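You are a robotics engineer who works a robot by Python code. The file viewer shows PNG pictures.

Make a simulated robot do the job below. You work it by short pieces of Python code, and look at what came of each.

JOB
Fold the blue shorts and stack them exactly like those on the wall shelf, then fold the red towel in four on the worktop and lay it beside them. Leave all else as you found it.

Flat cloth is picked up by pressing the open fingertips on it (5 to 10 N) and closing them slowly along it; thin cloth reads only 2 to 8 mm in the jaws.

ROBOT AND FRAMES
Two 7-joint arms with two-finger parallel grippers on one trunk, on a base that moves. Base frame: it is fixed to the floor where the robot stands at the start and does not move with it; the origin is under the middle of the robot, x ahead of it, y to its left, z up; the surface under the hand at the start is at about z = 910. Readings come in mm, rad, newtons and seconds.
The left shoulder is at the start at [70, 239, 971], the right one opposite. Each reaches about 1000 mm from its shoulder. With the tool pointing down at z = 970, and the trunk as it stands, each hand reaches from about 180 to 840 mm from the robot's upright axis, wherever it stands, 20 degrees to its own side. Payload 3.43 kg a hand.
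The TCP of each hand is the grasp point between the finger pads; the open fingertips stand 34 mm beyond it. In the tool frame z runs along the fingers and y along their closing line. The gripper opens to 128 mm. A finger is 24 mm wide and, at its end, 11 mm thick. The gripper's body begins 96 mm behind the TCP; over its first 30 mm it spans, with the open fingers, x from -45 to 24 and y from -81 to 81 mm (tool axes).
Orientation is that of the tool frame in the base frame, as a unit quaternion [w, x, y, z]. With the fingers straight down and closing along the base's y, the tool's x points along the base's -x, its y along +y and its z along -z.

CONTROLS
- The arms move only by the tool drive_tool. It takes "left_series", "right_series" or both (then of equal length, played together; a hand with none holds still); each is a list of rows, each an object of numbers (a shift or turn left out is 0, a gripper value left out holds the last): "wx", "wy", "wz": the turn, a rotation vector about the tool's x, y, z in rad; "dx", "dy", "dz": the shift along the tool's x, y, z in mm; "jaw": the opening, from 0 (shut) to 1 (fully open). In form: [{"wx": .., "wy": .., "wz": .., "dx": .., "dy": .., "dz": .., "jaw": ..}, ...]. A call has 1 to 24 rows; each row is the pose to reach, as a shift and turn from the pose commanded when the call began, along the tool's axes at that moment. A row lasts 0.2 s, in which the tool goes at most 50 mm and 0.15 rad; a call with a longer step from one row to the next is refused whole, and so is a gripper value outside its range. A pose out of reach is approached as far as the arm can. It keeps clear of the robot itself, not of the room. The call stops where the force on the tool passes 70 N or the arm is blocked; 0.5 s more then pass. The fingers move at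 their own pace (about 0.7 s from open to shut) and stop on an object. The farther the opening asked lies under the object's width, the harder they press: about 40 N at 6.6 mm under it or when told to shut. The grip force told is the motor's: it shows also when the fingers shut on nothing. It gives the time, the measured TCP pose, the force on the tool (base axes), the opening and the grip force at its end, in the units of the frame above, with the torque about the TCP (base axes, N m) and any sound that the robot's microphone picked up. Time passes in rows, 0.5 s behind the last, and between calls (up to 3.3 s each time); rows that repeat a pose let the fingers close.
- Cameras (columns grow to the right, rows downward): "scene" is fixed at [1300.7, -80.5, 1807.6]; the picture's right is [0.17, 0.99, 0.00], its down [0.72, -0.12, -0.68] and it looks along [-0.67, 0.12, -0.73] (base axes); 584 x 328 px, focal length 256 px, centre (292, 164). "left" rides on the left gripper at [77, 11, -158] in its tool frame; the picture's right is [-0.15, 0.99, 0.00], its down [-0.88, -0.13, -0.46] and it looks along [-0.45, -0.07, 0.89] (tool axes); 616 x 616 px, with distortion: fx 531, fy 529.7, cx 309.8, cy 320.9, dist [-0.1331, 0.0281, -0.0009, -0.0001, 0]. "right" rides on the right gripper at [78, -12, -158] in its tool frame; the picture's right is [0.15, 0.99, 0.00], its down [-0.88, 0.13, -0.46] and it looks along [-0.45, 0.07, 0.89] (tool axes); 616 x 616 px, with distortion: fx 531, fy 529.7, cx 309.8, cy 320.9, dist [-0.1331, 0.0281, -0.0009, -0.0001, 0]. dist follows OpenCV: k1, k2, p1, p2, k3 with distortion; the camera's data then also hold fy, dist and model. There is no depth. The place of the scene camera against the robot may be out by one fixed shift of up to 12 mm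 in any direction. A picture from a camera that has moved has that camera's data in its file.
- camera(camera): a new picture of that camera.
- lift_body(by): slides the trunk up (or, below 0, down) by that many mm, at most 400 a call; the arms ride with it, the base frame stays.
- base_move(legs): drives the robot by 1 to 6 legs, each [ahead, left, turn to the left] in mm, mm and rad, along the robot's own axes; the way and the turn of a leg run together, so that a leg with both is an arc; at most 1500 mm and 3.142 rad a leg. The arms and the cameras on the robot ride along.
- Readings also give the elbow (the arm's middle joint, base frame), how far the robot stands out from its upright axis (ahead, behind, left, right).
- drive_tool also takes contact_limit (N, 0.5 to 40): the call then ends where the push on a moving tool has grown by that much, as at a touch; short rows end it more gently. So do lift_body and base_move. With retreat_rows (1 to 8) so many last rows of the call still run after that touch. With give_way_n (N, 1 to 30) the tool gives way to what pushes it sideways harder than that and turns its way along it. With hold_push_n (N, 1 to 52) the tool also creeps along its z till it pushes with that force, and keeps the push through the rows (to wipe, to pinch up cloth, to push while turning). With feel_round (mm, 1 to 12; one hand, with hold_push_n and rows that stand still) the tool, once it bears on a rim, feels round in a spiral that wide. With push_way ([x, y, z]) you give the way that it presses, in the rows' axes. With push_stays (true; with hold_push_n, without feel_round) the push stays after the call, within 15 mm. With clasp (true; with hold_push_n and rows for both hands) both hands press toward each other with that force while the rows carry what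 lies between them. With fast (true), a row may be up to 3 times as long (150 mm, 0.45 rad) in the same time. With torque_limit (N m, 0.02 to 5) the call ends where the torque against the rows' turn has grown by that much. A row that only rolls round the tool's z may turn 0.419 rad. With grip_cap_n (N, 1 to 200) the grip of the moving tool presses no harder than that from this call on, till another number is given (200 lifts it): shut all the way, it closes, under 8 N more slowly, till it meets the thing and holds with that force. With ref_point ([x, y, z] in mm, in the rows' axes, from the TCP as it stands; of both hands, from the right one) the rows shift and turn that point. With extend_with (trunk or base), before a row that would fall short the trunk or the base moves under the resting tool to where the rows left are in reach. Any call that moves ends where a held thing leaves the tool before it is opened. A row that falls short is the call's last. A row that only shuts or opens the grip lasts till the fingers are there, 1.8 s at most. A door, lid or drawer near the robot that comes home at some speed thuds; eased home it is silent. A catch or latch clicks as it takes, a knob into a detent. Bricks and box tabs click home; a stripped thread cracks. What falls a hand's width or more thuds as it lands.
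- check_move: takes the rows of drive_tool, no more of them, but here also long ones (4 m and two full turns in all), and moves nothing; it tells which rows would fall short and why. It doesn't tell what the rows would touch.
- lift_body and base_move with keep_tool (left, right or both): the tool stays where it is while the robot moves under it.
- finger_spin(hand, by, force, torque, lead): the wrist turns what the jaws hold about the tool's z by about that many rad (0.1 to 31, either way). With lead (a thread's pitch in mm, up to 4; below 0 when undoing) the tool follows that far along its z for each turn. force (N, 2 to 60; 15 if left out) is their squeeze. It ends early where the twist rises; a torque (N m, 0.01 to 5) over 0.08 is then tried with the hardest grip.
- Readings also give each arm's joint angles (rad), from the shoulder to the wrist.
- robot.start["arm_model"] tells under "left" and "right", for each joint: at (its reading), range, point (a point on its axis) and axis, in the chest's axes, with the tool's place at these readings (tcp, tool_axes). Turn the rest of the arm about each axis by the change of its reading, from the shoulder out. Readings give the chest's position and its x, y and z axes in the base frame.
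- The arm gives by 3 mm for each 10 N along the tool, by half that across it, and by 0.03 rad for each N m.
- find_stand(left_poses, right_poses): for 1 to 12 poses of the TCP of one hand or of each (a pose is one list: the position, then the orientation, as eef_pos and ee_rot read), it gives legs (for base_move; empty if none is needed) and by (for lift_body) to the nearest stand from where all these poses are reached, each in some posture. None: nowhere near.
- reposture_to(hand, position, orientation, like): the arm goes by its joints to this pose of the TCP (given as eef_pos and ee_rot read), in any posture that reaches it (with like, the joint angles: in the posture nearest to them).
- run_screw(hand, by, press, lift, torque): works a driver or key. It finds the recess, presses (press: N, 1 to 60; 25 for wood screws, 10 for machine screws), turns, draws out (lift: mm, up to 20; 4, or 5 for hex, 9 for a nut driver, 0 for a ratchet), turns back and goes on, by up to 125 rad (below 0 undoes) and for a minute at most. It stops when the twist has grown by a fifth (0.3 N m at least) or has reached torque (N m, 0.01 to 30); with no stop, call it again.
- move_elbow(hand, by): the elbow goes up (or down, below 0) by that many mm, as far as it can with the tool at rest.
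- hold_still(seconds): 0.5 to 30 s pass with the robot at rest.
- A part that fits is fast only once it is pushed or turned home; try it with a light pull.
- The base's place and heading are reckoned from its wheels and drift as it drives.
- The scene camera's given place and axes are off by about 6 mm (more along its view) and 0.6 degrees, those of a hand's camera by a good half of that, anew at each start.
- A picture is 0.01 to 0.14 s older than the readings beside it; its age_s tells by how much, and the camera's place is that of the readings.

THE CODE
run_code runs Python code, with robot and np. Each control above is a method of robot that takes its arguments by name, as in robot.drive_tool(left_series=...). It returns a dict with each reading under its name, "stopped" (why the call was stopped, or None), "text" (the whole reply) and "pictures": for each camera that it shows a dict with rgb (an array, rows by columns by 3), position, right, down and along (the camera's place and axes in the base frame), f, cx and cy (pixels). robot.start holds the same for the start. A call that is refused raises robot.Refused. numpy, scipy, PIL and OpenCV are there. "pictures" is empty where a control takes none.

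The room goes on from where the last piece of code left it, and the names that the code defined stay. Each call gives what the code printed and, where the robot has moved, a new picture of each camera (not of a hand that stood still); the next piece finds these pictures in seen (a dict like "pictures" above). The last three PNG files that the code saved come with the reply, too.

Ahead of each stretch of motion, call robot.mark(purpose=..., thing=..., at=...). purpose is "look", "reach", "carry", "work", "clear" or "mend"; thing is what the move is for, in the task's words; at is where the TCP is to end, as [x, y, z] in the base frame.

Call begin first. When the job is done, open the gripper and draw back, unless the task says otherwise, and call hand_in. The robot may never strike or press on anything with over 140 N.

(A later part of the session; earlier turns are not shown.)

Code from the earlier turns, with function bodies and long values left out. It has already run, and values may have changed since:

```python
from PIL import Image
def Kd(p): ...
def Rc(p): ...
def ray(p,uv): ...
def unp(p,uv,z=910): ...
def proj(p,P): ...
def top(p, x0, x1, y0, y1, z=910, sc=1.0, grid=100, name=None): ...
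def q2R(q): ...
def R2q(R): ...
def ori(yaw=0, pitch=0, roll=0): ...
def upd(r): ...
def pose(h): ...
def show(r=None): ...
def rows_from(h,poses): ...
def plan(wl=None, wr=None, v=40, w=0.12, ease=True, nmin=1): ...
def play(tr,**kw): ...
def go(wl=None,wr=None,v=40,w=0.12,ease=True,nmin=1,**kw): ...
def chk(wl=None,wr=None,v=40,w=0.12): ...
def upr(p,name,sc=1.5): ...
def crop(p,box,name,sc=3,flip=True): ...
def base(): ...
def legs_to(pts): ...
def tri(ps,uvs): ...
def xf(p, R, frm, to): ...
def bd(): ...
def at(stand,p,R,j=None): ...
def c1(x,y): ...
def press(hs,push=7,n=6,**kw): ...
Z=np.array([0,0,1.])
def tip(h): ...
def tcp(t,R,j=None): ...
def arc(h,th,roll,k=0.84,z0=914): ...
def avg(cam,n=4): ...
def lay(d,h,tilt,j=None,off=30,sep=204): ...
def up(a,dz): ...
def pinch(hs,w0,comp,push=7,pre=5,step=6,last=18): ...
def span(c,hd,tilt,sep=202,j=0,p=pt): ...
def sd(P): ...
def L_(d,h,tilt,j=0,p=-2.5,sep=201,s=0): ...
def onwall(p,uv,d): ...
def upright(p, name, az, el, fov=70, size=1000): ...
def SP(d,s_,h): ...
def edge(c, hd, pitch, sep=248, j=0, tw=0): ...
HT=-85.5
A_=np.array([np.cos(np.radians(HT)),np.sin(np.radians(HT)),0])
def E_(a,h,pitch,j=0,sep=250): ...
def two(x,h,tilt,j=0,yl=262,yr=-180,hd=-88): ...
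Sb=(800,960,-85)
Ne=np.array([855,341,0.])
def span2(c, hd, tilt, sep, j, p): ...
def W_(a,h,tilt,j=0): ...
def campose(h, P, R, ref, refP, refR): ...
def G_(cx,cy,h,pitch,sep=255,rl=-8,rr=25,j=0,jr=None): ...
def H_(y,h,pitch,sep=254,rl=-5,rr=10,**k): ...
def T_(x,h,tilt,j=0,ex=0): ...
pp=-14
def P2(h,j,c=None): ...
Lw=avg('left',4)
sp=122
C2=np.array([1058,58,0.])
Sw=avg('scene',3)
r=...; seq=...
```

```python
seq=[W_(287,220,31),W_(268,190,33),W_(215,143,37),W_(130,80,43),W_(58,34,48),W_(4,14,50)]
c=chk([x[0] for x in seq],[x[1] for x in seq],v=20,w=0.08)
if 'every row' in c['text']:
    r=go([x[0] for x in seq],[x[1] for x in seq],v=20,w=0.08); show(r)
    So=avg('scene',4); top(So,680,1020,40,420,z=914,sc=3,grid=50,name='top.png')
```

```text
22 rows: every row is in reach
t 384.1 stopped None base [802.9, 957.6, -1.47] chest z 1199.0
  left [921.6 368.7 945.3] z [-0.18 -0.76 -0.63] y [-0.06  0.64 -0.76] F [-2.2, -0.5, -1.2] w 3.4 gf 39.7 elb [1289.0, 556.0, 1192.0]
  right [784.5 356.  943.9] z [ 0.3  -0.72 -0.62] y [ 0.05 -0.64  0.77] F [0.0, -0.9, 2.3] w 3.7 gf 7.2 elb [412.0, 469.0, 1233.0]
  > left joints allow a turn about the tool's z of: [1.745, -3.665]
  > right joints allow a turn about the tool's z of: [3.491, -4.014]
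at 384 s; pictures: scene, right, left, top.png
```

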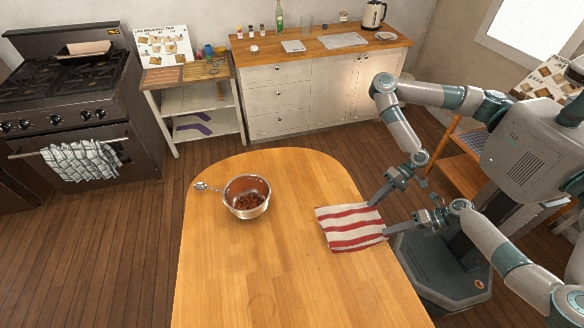

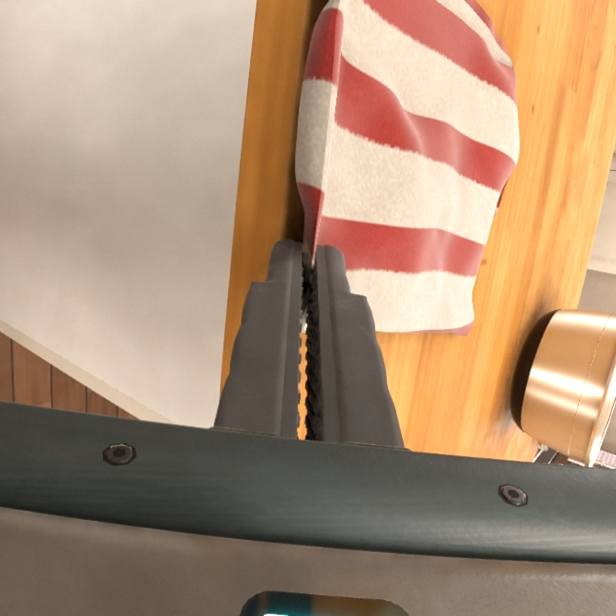

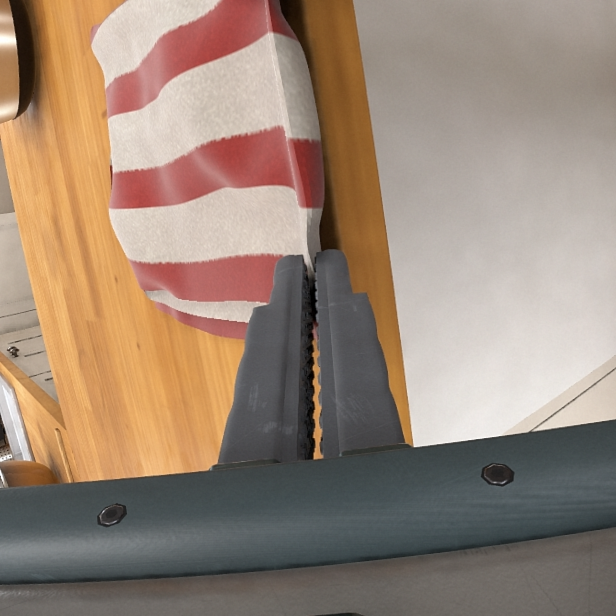

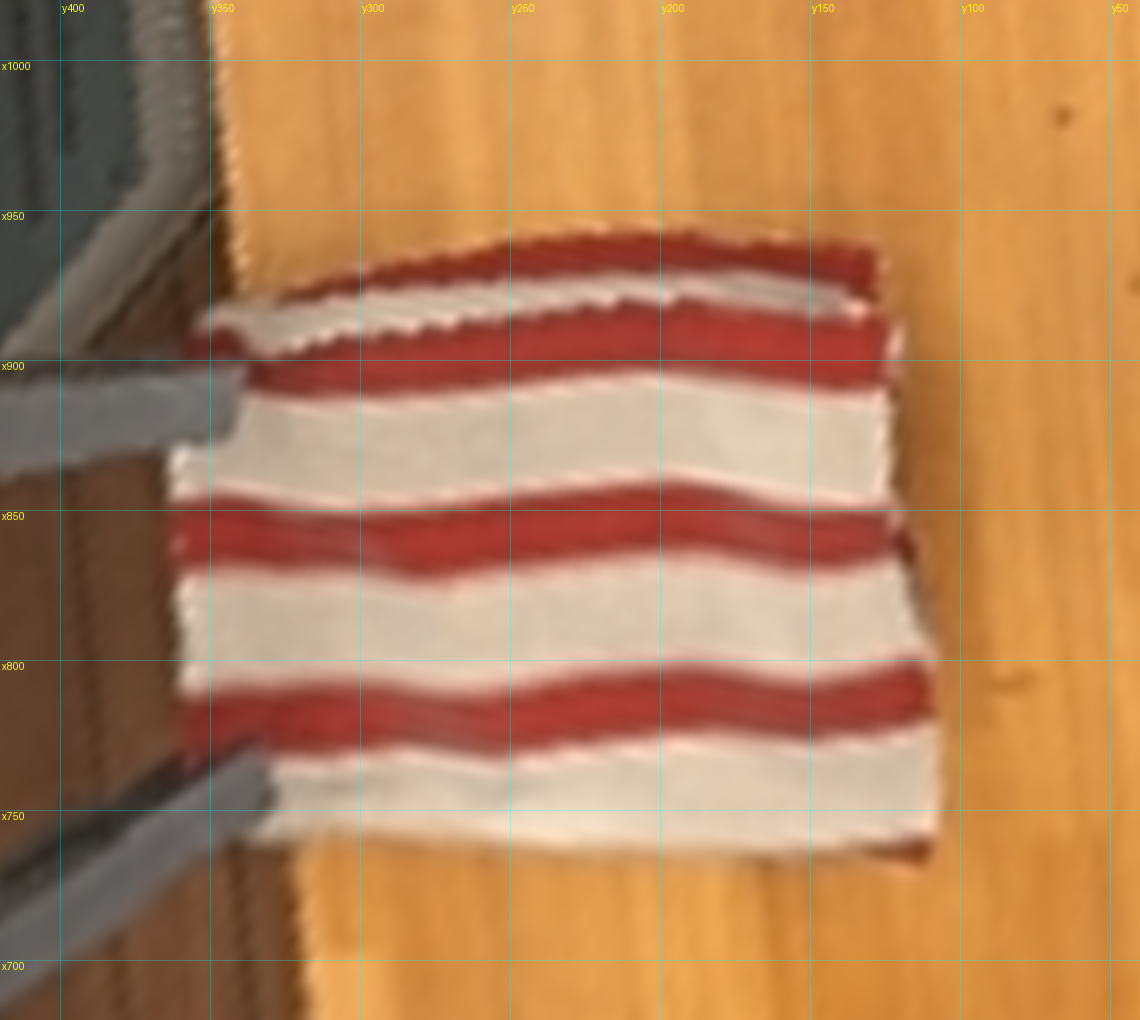

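```python
from PIL import Image
for c in ['scene','left','right']:
    r=robot.camera(camera=c)
    p=r['pictures'][c]
    globals()['pic_'+c]=p
    im=Image.fromarray(p['rgb'])
    if c=='scene': im=im.resize((1168,656),Image.LANCZOS)
    im.save(f'/tmp/now_{c}.png')
print(r['text'])
```

```text
taken
at 384 s; pictures: now_scene.png, now_left.png, now_right.png
```

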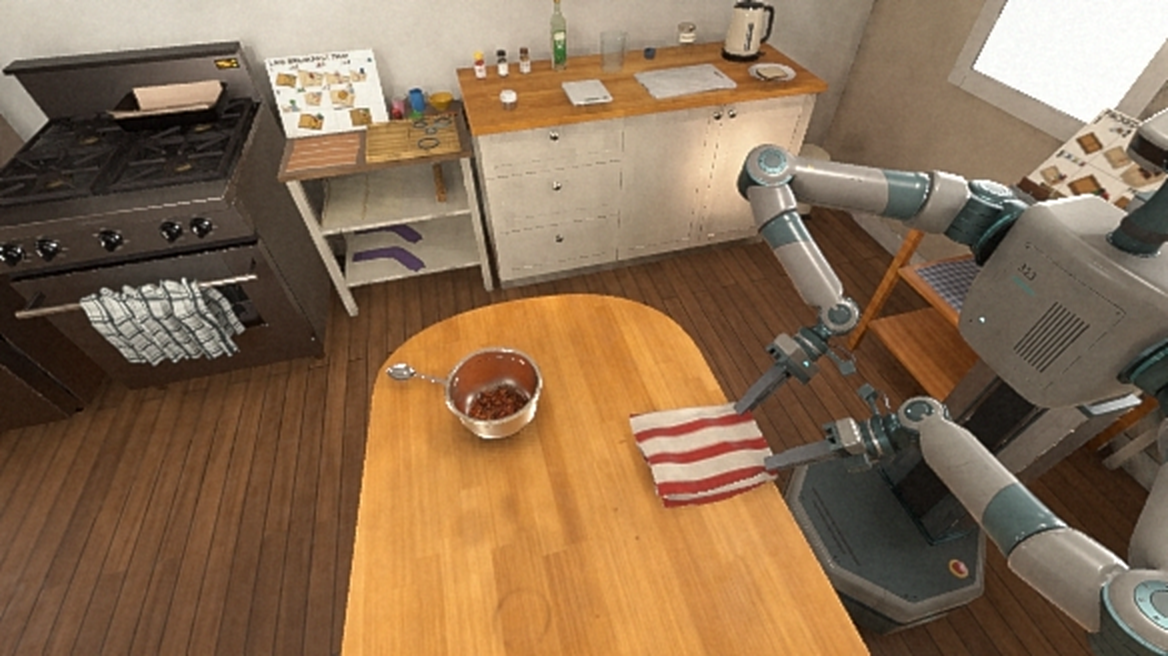

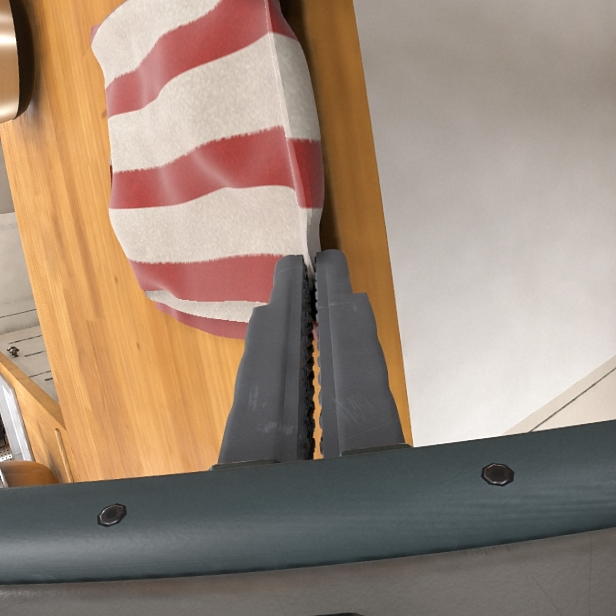

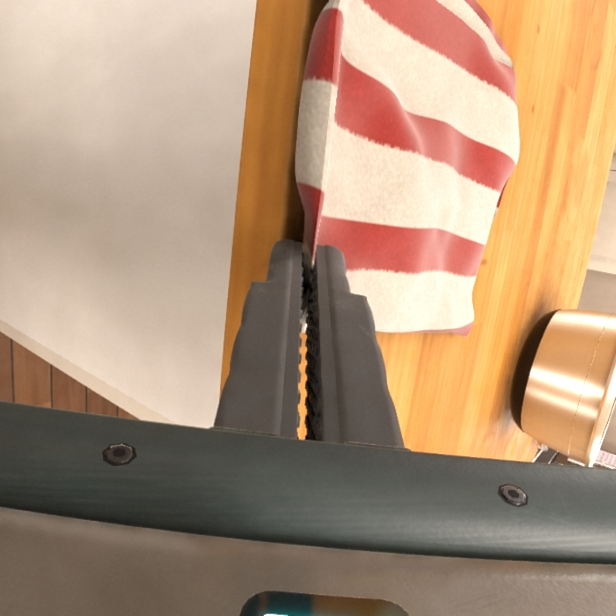

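```python
jo=30/128
ws=[W_(3,14,50,jo),W_(-14,18,50,jo),W_(-36,36,48,jo)]
print(Ne,A_,HT,sp,pp)
chk([w[0] for w in ws],[w[1] for w in ws])
robot.mark(purpose='clear',thing='red towel',at=[float(v) for v in ws[-1][0][0]])
r=go([ws[0][0]]*2,[ws[0][1]]*2,nmin=2); 
r=go([w[0] for w in ws[1:]],[w[1] for w in ws[1:]],v=16); show()
```

```text
[855. 341.   0.] [ 0.0784591  -0.99691733  0.        ] -85.5 122 -14
2 rows: every row is in reach
t 386.7 stopped None base [802.9, 957.6, -1.47] chest z 1200.0
  left [919.4 406.8 967.4] z [-0.18 -0.74 -0.65] y [-0.05  0.67 -0.74] F [0.3, 0.1, -1.8] w 29.4 gf 0.1 elb [1288.0, 555.0, 1210.0]
  right [781.1 396.1 967.2] z [ 0.29 -0.7  -0.65] y [ 0.05 -0.66  0.75] F [-2.0, -1.0, 2.3] w 29.8 gf 0.1 elb [416.0, 470.0, 1252.0]
  > left joints allow a turn about the tool's z of: [4.014, -3.665]
  > right joints allow a turn about the tool's z of: [3.665, -4.014]
at 387 s; pictures: scene, right, left
```

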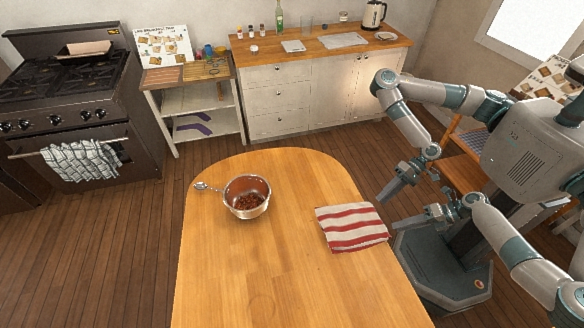

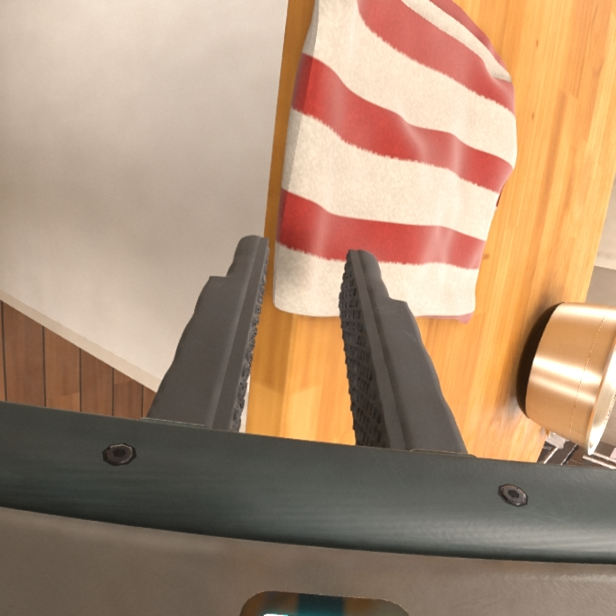

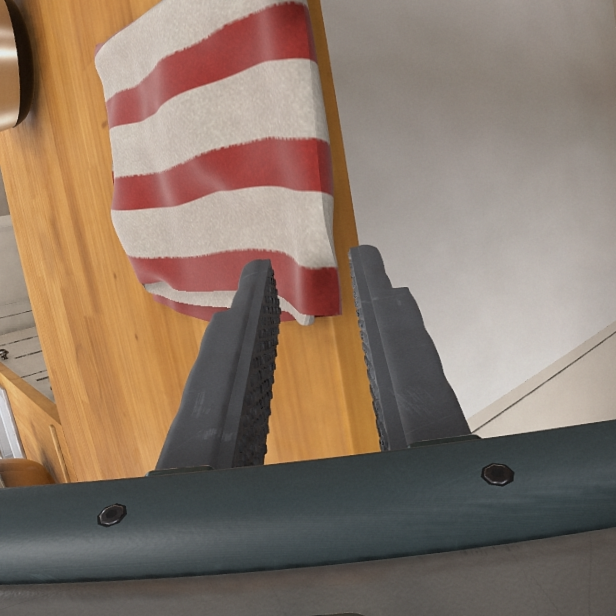

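```python
ps=avg('scene',6); pl=avg('left',3); pr=avg('right',3)
a=top(ps,680,1000,60,420,z=915,sc=2.4,grid=50,name='/tmp/a.png')
b=top(pl,680,1000,60,420,z=915,sc=2.4,grid=50,name='/tmp/b.png')
c=top(pr,680,1000,60,420,z=915,sc=2.4,grid=50,name='/tmp/c.png')
def ae(P):
    P=np.atleast_2d(P); Lw=np.cross(Z,A_); return np.c_[(P-Ne)@A_,(P-Ne)@Lw,P[:,2]-910].round(1)
print(ae(tip('left')),ae(tip('right')))
```

```text
[[-36.   61.1  35.4]] [[-36.1 -61.4  35.2]]
at 387 s; pictures: a.png, b.png, c.png
```

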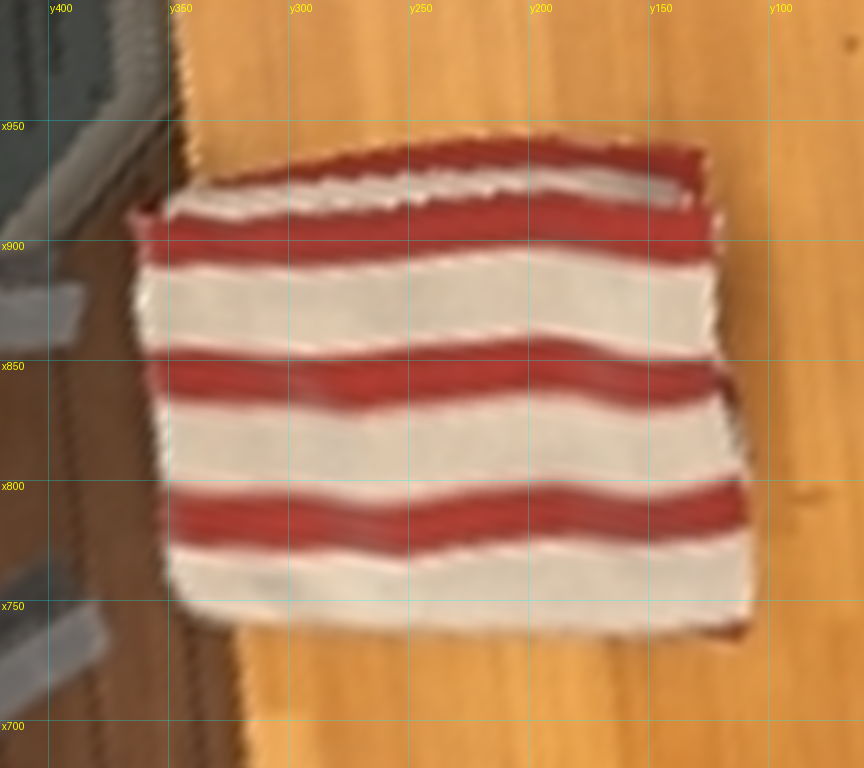

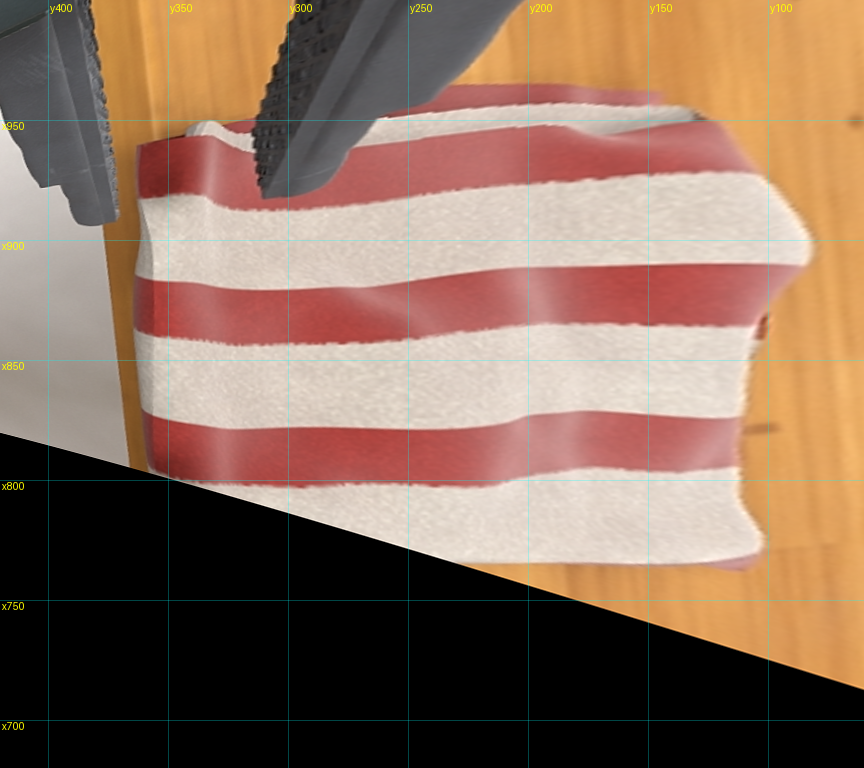

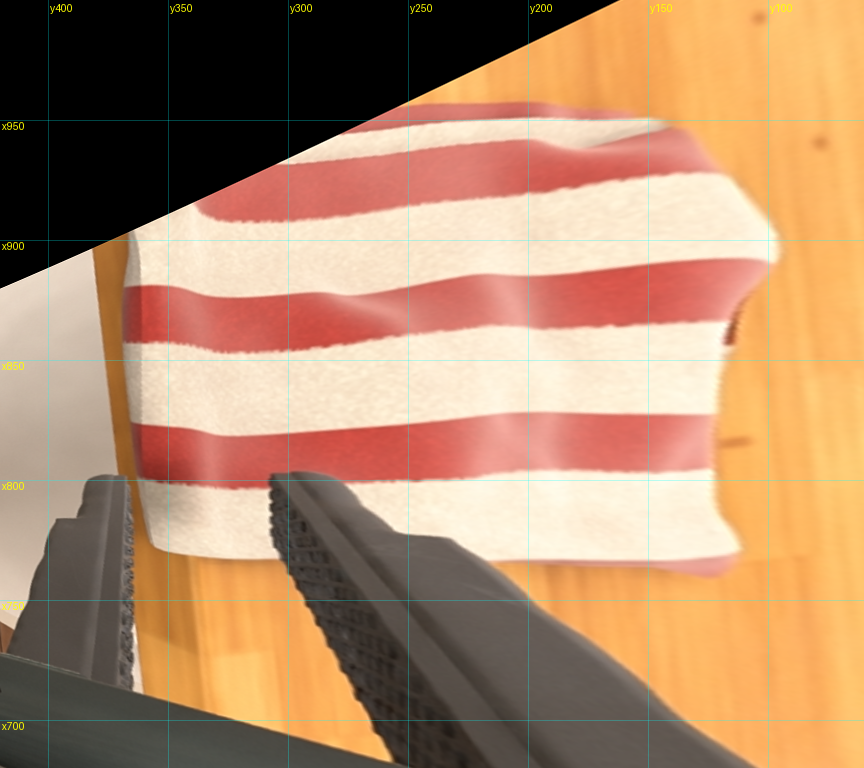

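```python
Image.fromarray(pl['rgb']).crop((240,0,400,340)).resize((640,1360),Image.LANCZOS).save('/tmp/a.png')
Image.fromarray(pr['rgb']).crop((230,0,390,340)).resize((640,1360),Image.LANCZOS).save('/tmp/b.png')
for ul,ur in [((333,194),(303,53)),((327,138),(291,107)),((315,59),(282,188))]:
    X,e=tri([pl,pr],[ul,ur]); print(X,e,ae(X))
print(ae(pl['position']),ae(pr['position']))
```

```text
[885.4 355.5 905.4] [1.3 1.3] [[-12.1  31.4  -4.6]]
[860.3 358.2 907.7] [1.9 1.9] [[-16.7   6.6  -2.3]]
[825.3 351.6 905.1] [1.8 1.8] [[-12.9 -28.8  -4.9]]
[[-195.2   32.1  163.9]] [[-196.3  -30.5  162.7]]
at 387 s; pictures: a.png, b.png
```

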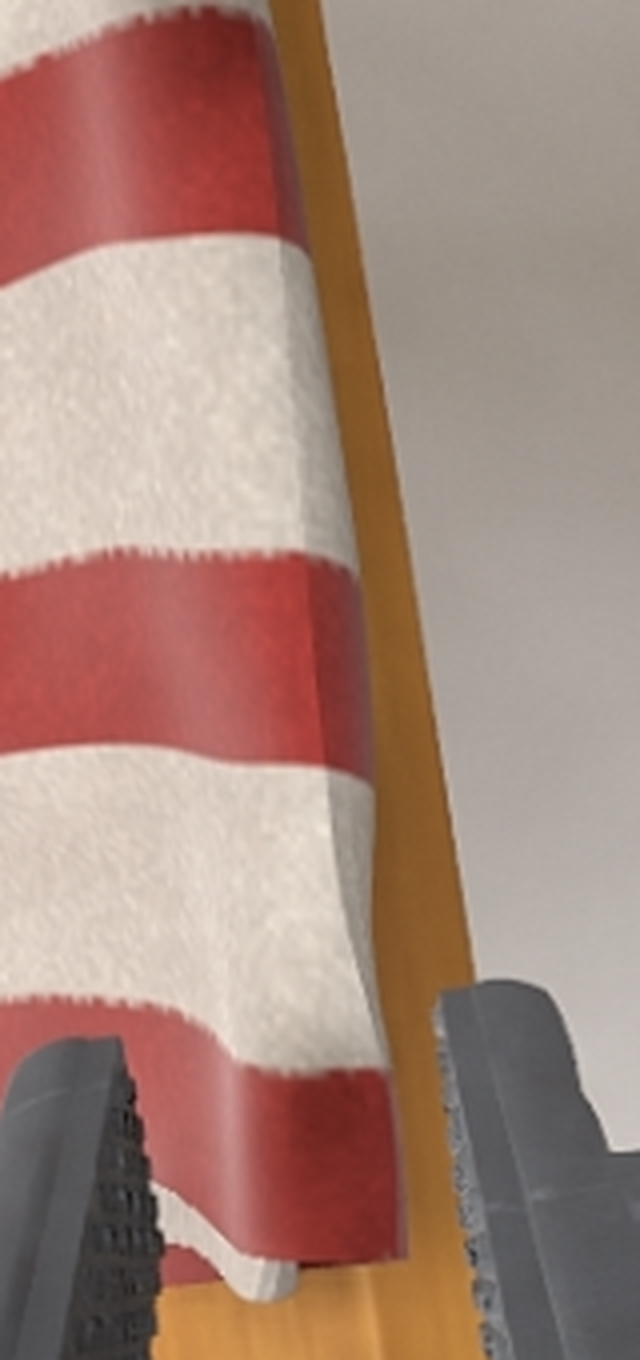

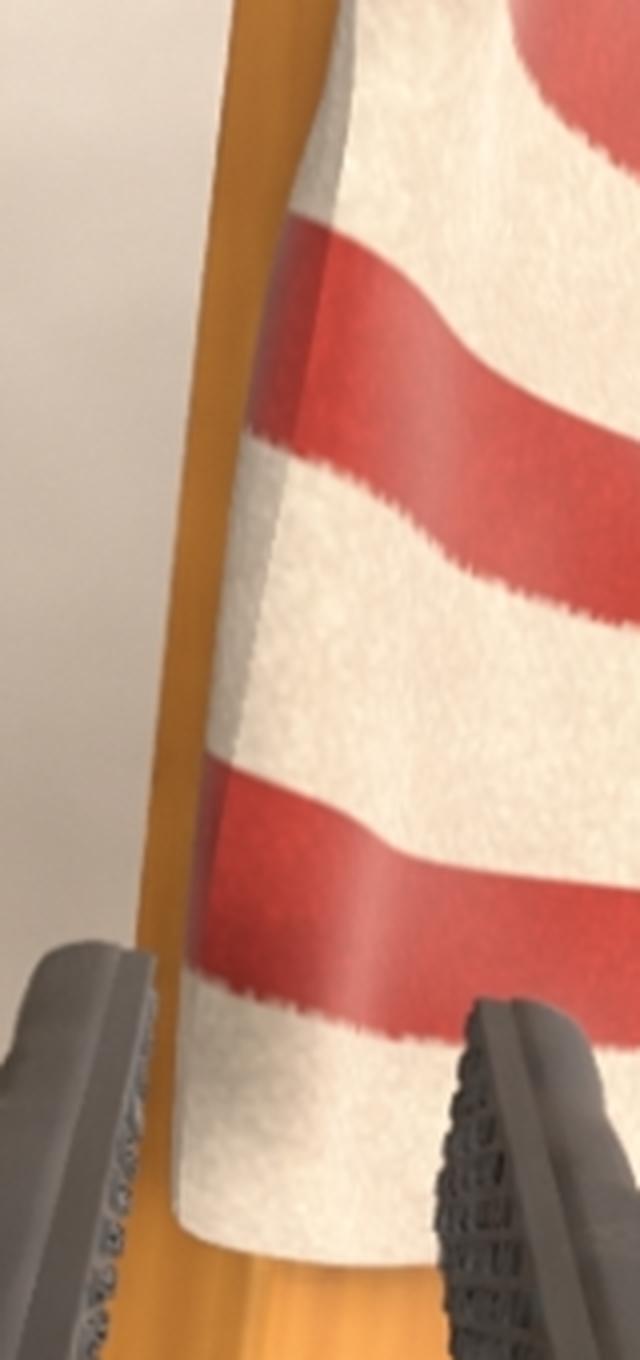

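```python
print('top edge L',ae(unp(pl,[(332.5,332.5),(342,420)],910)))
print('top edge R',ae(unp(pr,[(292,330),(286,420)],910)))
# bottom edge of the top
for p,uvs in((pl,[(322,10),(357,240)]),(pr,[(287,10),(265,232)])):
    for uv in uvs:
        o=ae(p['position'])[0]; q=ae(unp(p,[uv],910))[0]; t=(0-o[0])/(q[0]-o[0]); print('bottom h at a=0',round(o[2]+t*(q[2]-o[2]),1))
for h in(10,6,2,-2):
    print(h,'outer L',ae(unp(pl,[(341.5,313),(337.5,268)],910+h))[:,:2].tolist(),'inner',ae(unp(pl,[(314,321)],910+h))[:,:2].tolist(),'outer R',ae(unp(pr,[(276.5,241),(273.5,303)],910+h))[:,:2].tolist())
Image.fromarray(pl['rgb']).crop((260,270,380,440)).resize((840,1190),Image.LANCZOS).save('/tmp/a.png')
Image.fromarray(pr['rgb']).crop((230,270,350,440)).resize((840,1190),Image.LANCZOS).save('/tmp/b.png')
crop(ps,(350,190,410,260),'/tmp/c.png',sc=14,flip=False)
```

```text
top edge L [[ -1.3  97.8   0. ]
 [  0.9 145.6   0. ]]
top edge R [[  -0.5  -96.4    0. ]
 [   4.7 -146.5    0. ]]
bottom h at a=0 -23.3
bottom h at a=0 -25.9
bottom h at a=0 -31.8
bottom h at a=0 -27.1
10 outer L [[-21.2, 83.8], [-22.6, 63.3]] inner [[-0.7, 89.3]] outer R [[-30.8, -51.1], [-27.6, -78.4]]
6 outer L [[-16.7, 85.2], [-18.1, 64.1]] inner [[4.3, 90.8]] outer R [[-26.4, -51.7], [-23.2, -79.6]]
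2 outer L [[-12.2, 86.5], [-13.6, 64.9]] inner [[9.4, 92.3]] outer R [[-22.1, -52.2], [-18.8, -80.9]]
-2 outer L [[-7.6, 87.8], [-9.1, 65.7]] inner [[14.4, 93.8]] outer R [[-17.8, -52.8], [-14.4, -82.1]]
at 387 s; pictures: a.png, b.png, c.png
```

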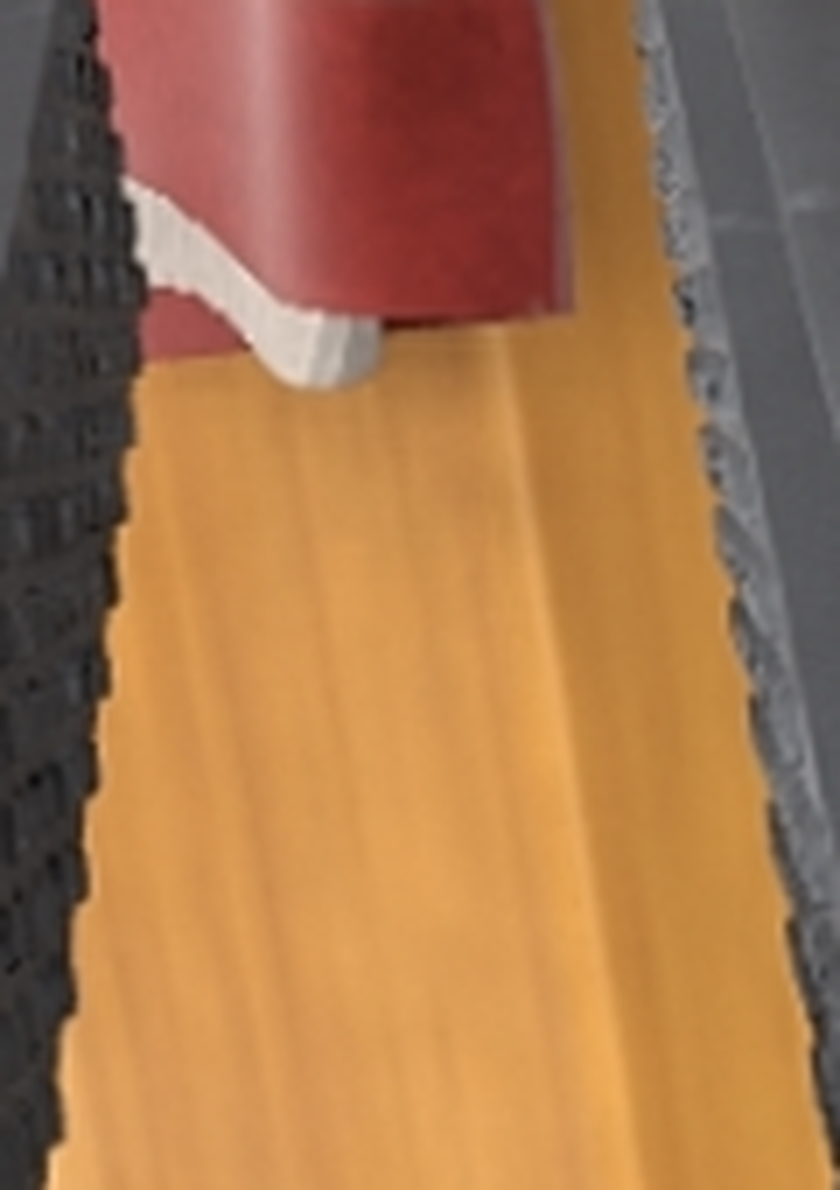

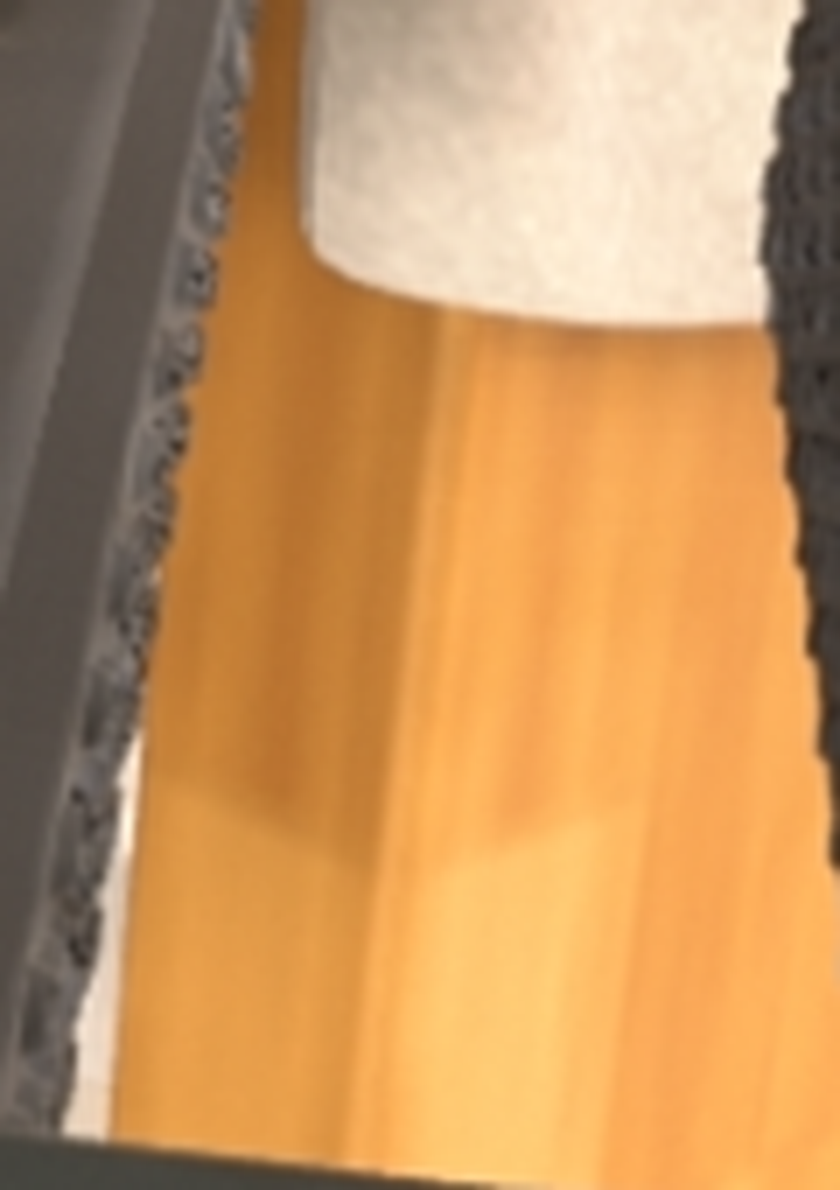

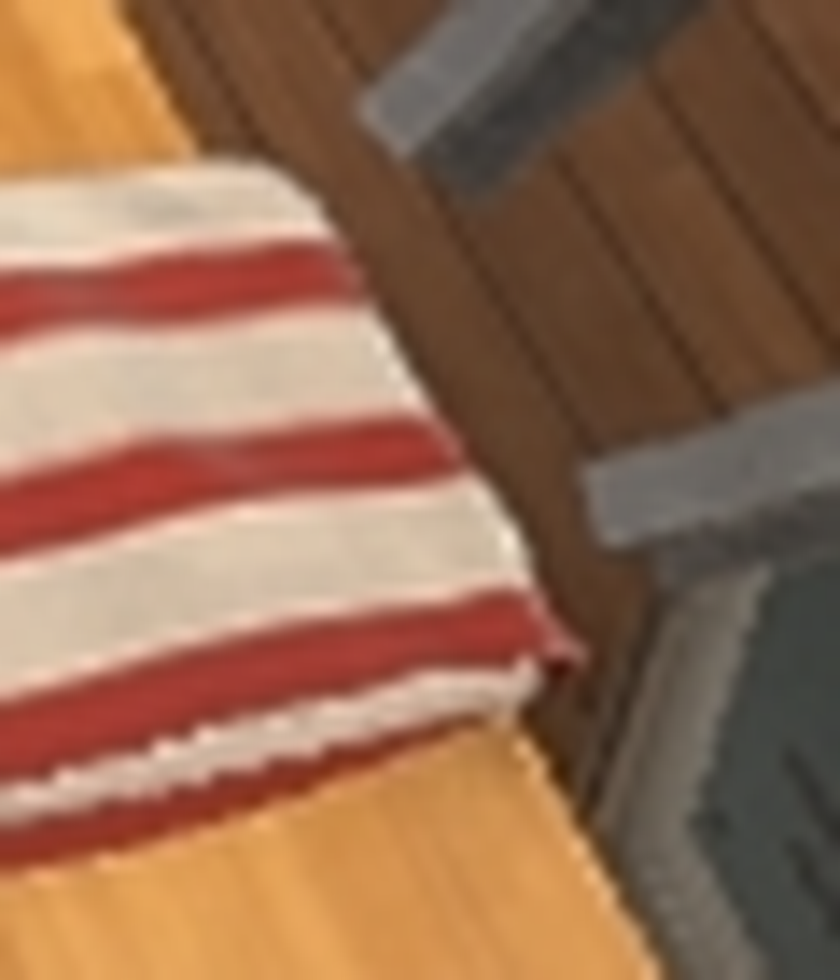

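```python
def WL(al,hl,w,tilt=50):
    n=np.array([np.cos(np.radians(tilt)),np.sin(np.radians(tilt))]); c=np.array([al,hl])+n*max(w,3.5)/2
    return W_(c[0],c[1],tilt,w/128)
ws=[WL(-38,-6,46),WL(-22,-15,46),WL(-6,-15,46),WL(-5,-5,36),WL(-5,3,24),WL(-4,5,0)]
chk([w[0] for w in ws],[w[1] for w in ws],v=10)
robot.mark(purpose='reach',thing='red towel',at=[float(v) for v in ws[-1][0][0]])
def seq(ws,hs=('left','right'),**kw):
    idx={'left':0,'right':1}
    return play({h:[w[idx[h]] for w in ws] for h in hs},**kw)
rows=[WL(-44,12,38),WL(-38,-4,46),WL(-26,-14,46),WL(-14,-15,46),WL(-7,-15,46),WL(-5.5,-11,43),WL(-5,-5,37),WL(-5,0,30),WL(-5,3,22),WL(-4.5,4,14),WL(-4,5,0),WL(-4,5,0),WL(-4,5,0)]
r=seq(rows); show()
```

```text
10 rows: every row is in reach
t 389.5 stopped None base [802.9, 957.6, -1.47] chest z 1202.0
  left [921.7 374.3 938.7] z [-0.18 -0.76 -0.62] y [-0.05  0.63 -0.77] F [1.1, -0.3, -0.4] w 4.7 gf 5.9 elb [1288.0, 555.0, 1186.0]
  right [784.7 363.  940.6] z [ 0.31 -0.73 -0.62] y [ 0.05 -0.64  0.77] F [-1.7, -2.2, 7.2] w 3.7 gf 39.6 elb [412.0, 469.0, 1227.0]
  > left joints allow a turn about the tool's z of: [3.84, -3.491]
  > right joints allow a turn about the tool's z of: [3.491, -3.84]
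at 389 s; pictures: scene, right, left
```

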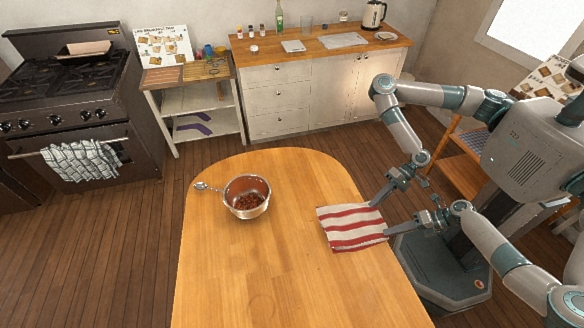

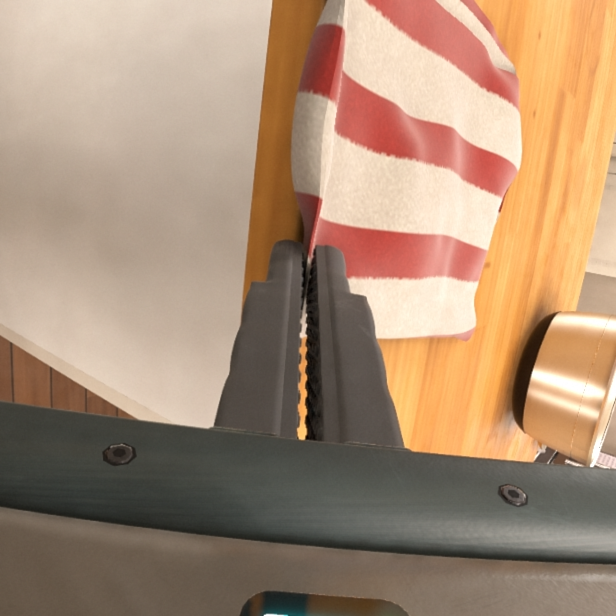

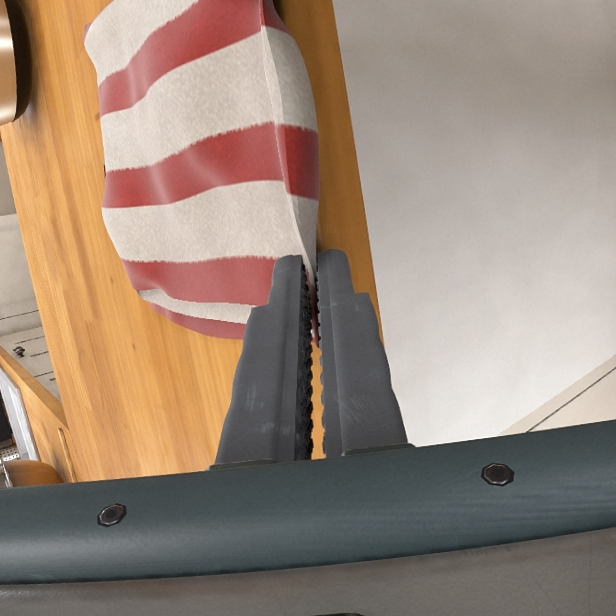

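```python
rows=[WL(-6,8,0),WL(-13,10,0),WL(-23,10,0),WL(-31,9,0),WL(-33,8,0)]
robot.mark(purpose='work',thing='red towel',at=[float(v) for v in rows[-1][0][0]])
r=seq(rows); show()
pl=avg('left',3); pr=avg('right',3); ps=avg('scene',4)
Image.fromarray(pl['rgb']).crop((180,0,420,400)).resize((720,1200),Image.LANCZOS).save('/tmp/a.png')
Image.fromarray(pr['rgb']).crop((200,0,440,400)).resize((720,1200),Image.LANCZOS).save('/tmp/b.png')
_=top(ps,680,1000,80,440,z=915,sc=2.4,grid=50,name='/tmp/c.png')
```

```text
t 390.8 stopped None base [802.9, 957.6, -1.47] chest z 1199.9
  left [919.2 403.4 940.2] z [-0.18 -0.76 -0.62] y [-0.05  0.64 -0.77] F [0.7, -0.1, -1.7] w 4.3 gf 4.5 elb [1285.0, 554.0, 1184.0]
  right [781.1 393.2 938.6] z [ 0.3  -0.71 -0.63] y [ 0.05 -0.65  0.76] F [-2.3, -1.3, 2.7] w 3.1 gf 40.2 elb [416.0, 467.0, 1225.0]
  > left joints allow a turn about the tool's z of: [4.014, -3.491]
  > right joints allow a turn about the tool's z of: [3.316, -4.014]
at 391 s; pictures: scene, right, left, a.png, b.png, c.png
```

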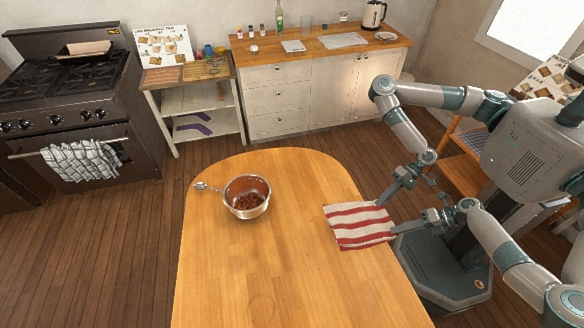

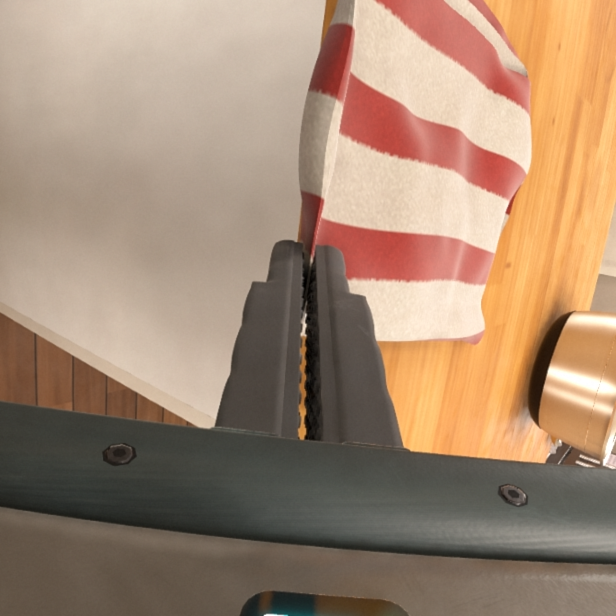

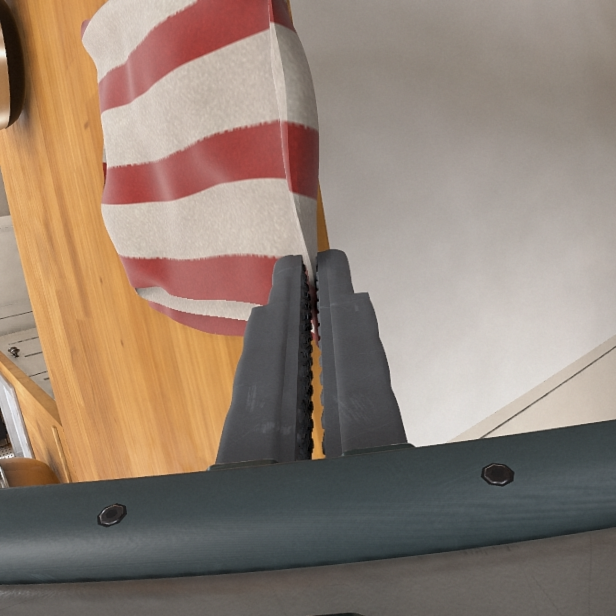

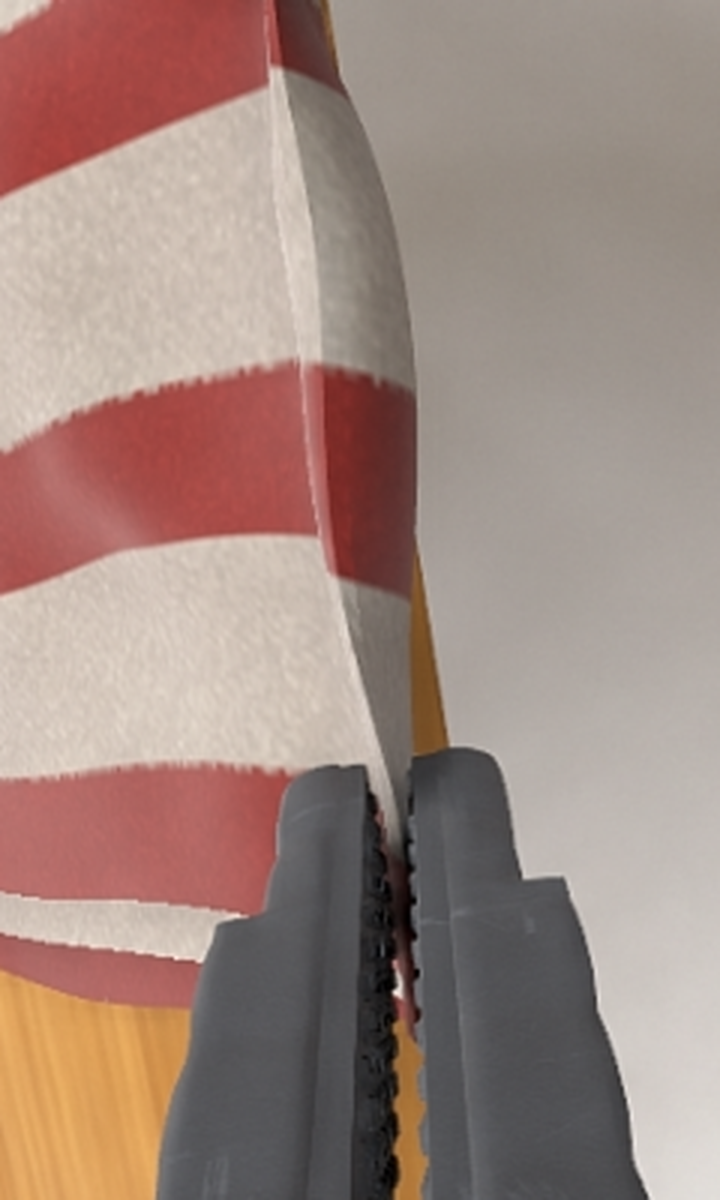

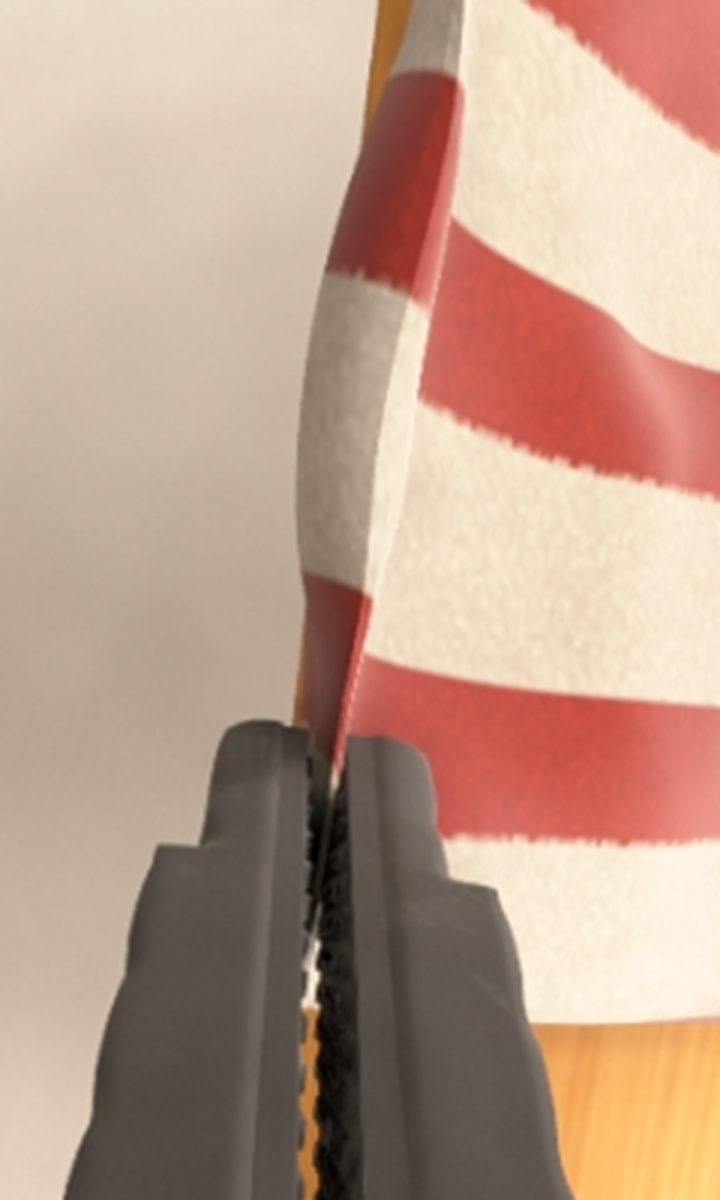

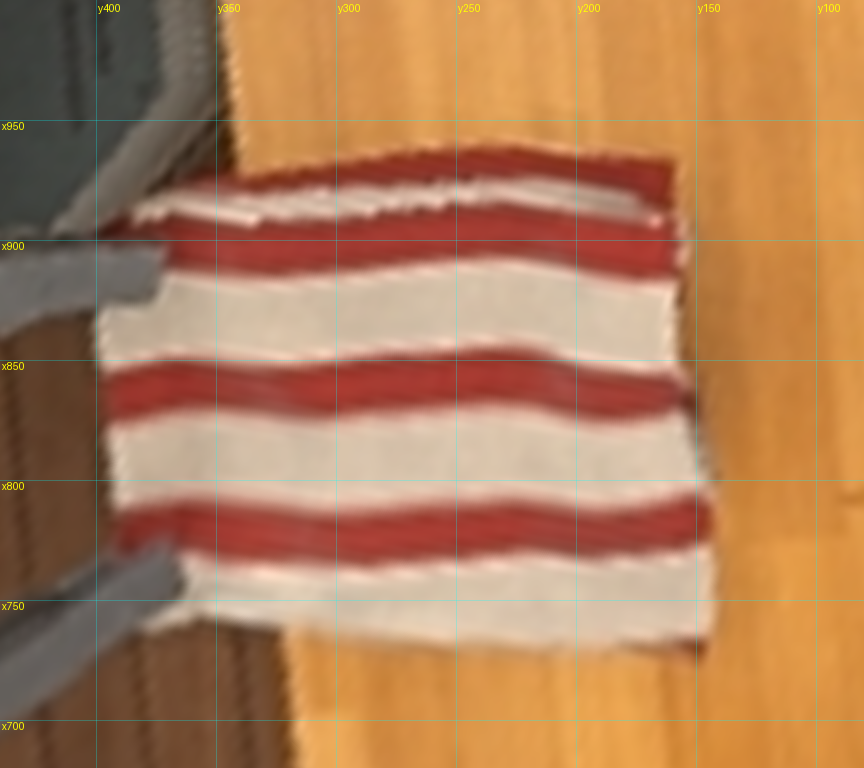

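```python
rows=[WL(-36,2,16),WL(-38,-10,36),WL(-37,-22,54),WL(-30,-27,58),WL(-21,-27,58),WL(-20,-20,50),WL(-18.5,-11,38),WL(-16,-3,26),WL(-13.5,3,15),WL(-12,5,0),WL(-12,5,0),WL(-12,5,0)]
robot.mark(purpose='reach',thing='red towel',at=[float(v) for v in rows[-1][0][0]])
r=seq(rows,hs=('left',),grip_cap_n=200); show()
pl=avg('left',3); pr=avg('right',3); ps=avg('scene',4)
Image.fromarray(pl['rgb']).crop((180,0,420,440)).resize((720,1320),Image.LANCZOS).save('/tmp/a.png')
Image.fromarray(pr['rgb']).crop((200,0,440,400)).resize((720,1200),Image.LANCZOS).save('/tmp/b.png')
_=top(ps,680,1000,80,440,z=915,sc=2.4,grid=50,name='/tmp/c.png')
```

```text
t 393.3 stopped None base [802.9, 957.6, -1.47] chest z 1198.7
  left [921.4 383.  937.2] z [-0.18 -0.76 -0.63] y [-0.06  0.64 -0.76] F [0.7, 0.5, -1.1] w 4.3 gf 39.8 elb [1287.0, 555.0, 1186.0]
  right [780.9 393.3 938.2] z [ 0.3  -0.71 -0.63] y [ 0.05 -0.65  0.76] F [-2.1, -0.5, 2.4] w 3.1 gf 39.6 elb [415.0, 467.0, 1224.0]
  > left joints allow a turn about the tool's z of: [4.014, -3.491]
at 393 s; pictures: scene, left, a.png, b.png, c.png
```

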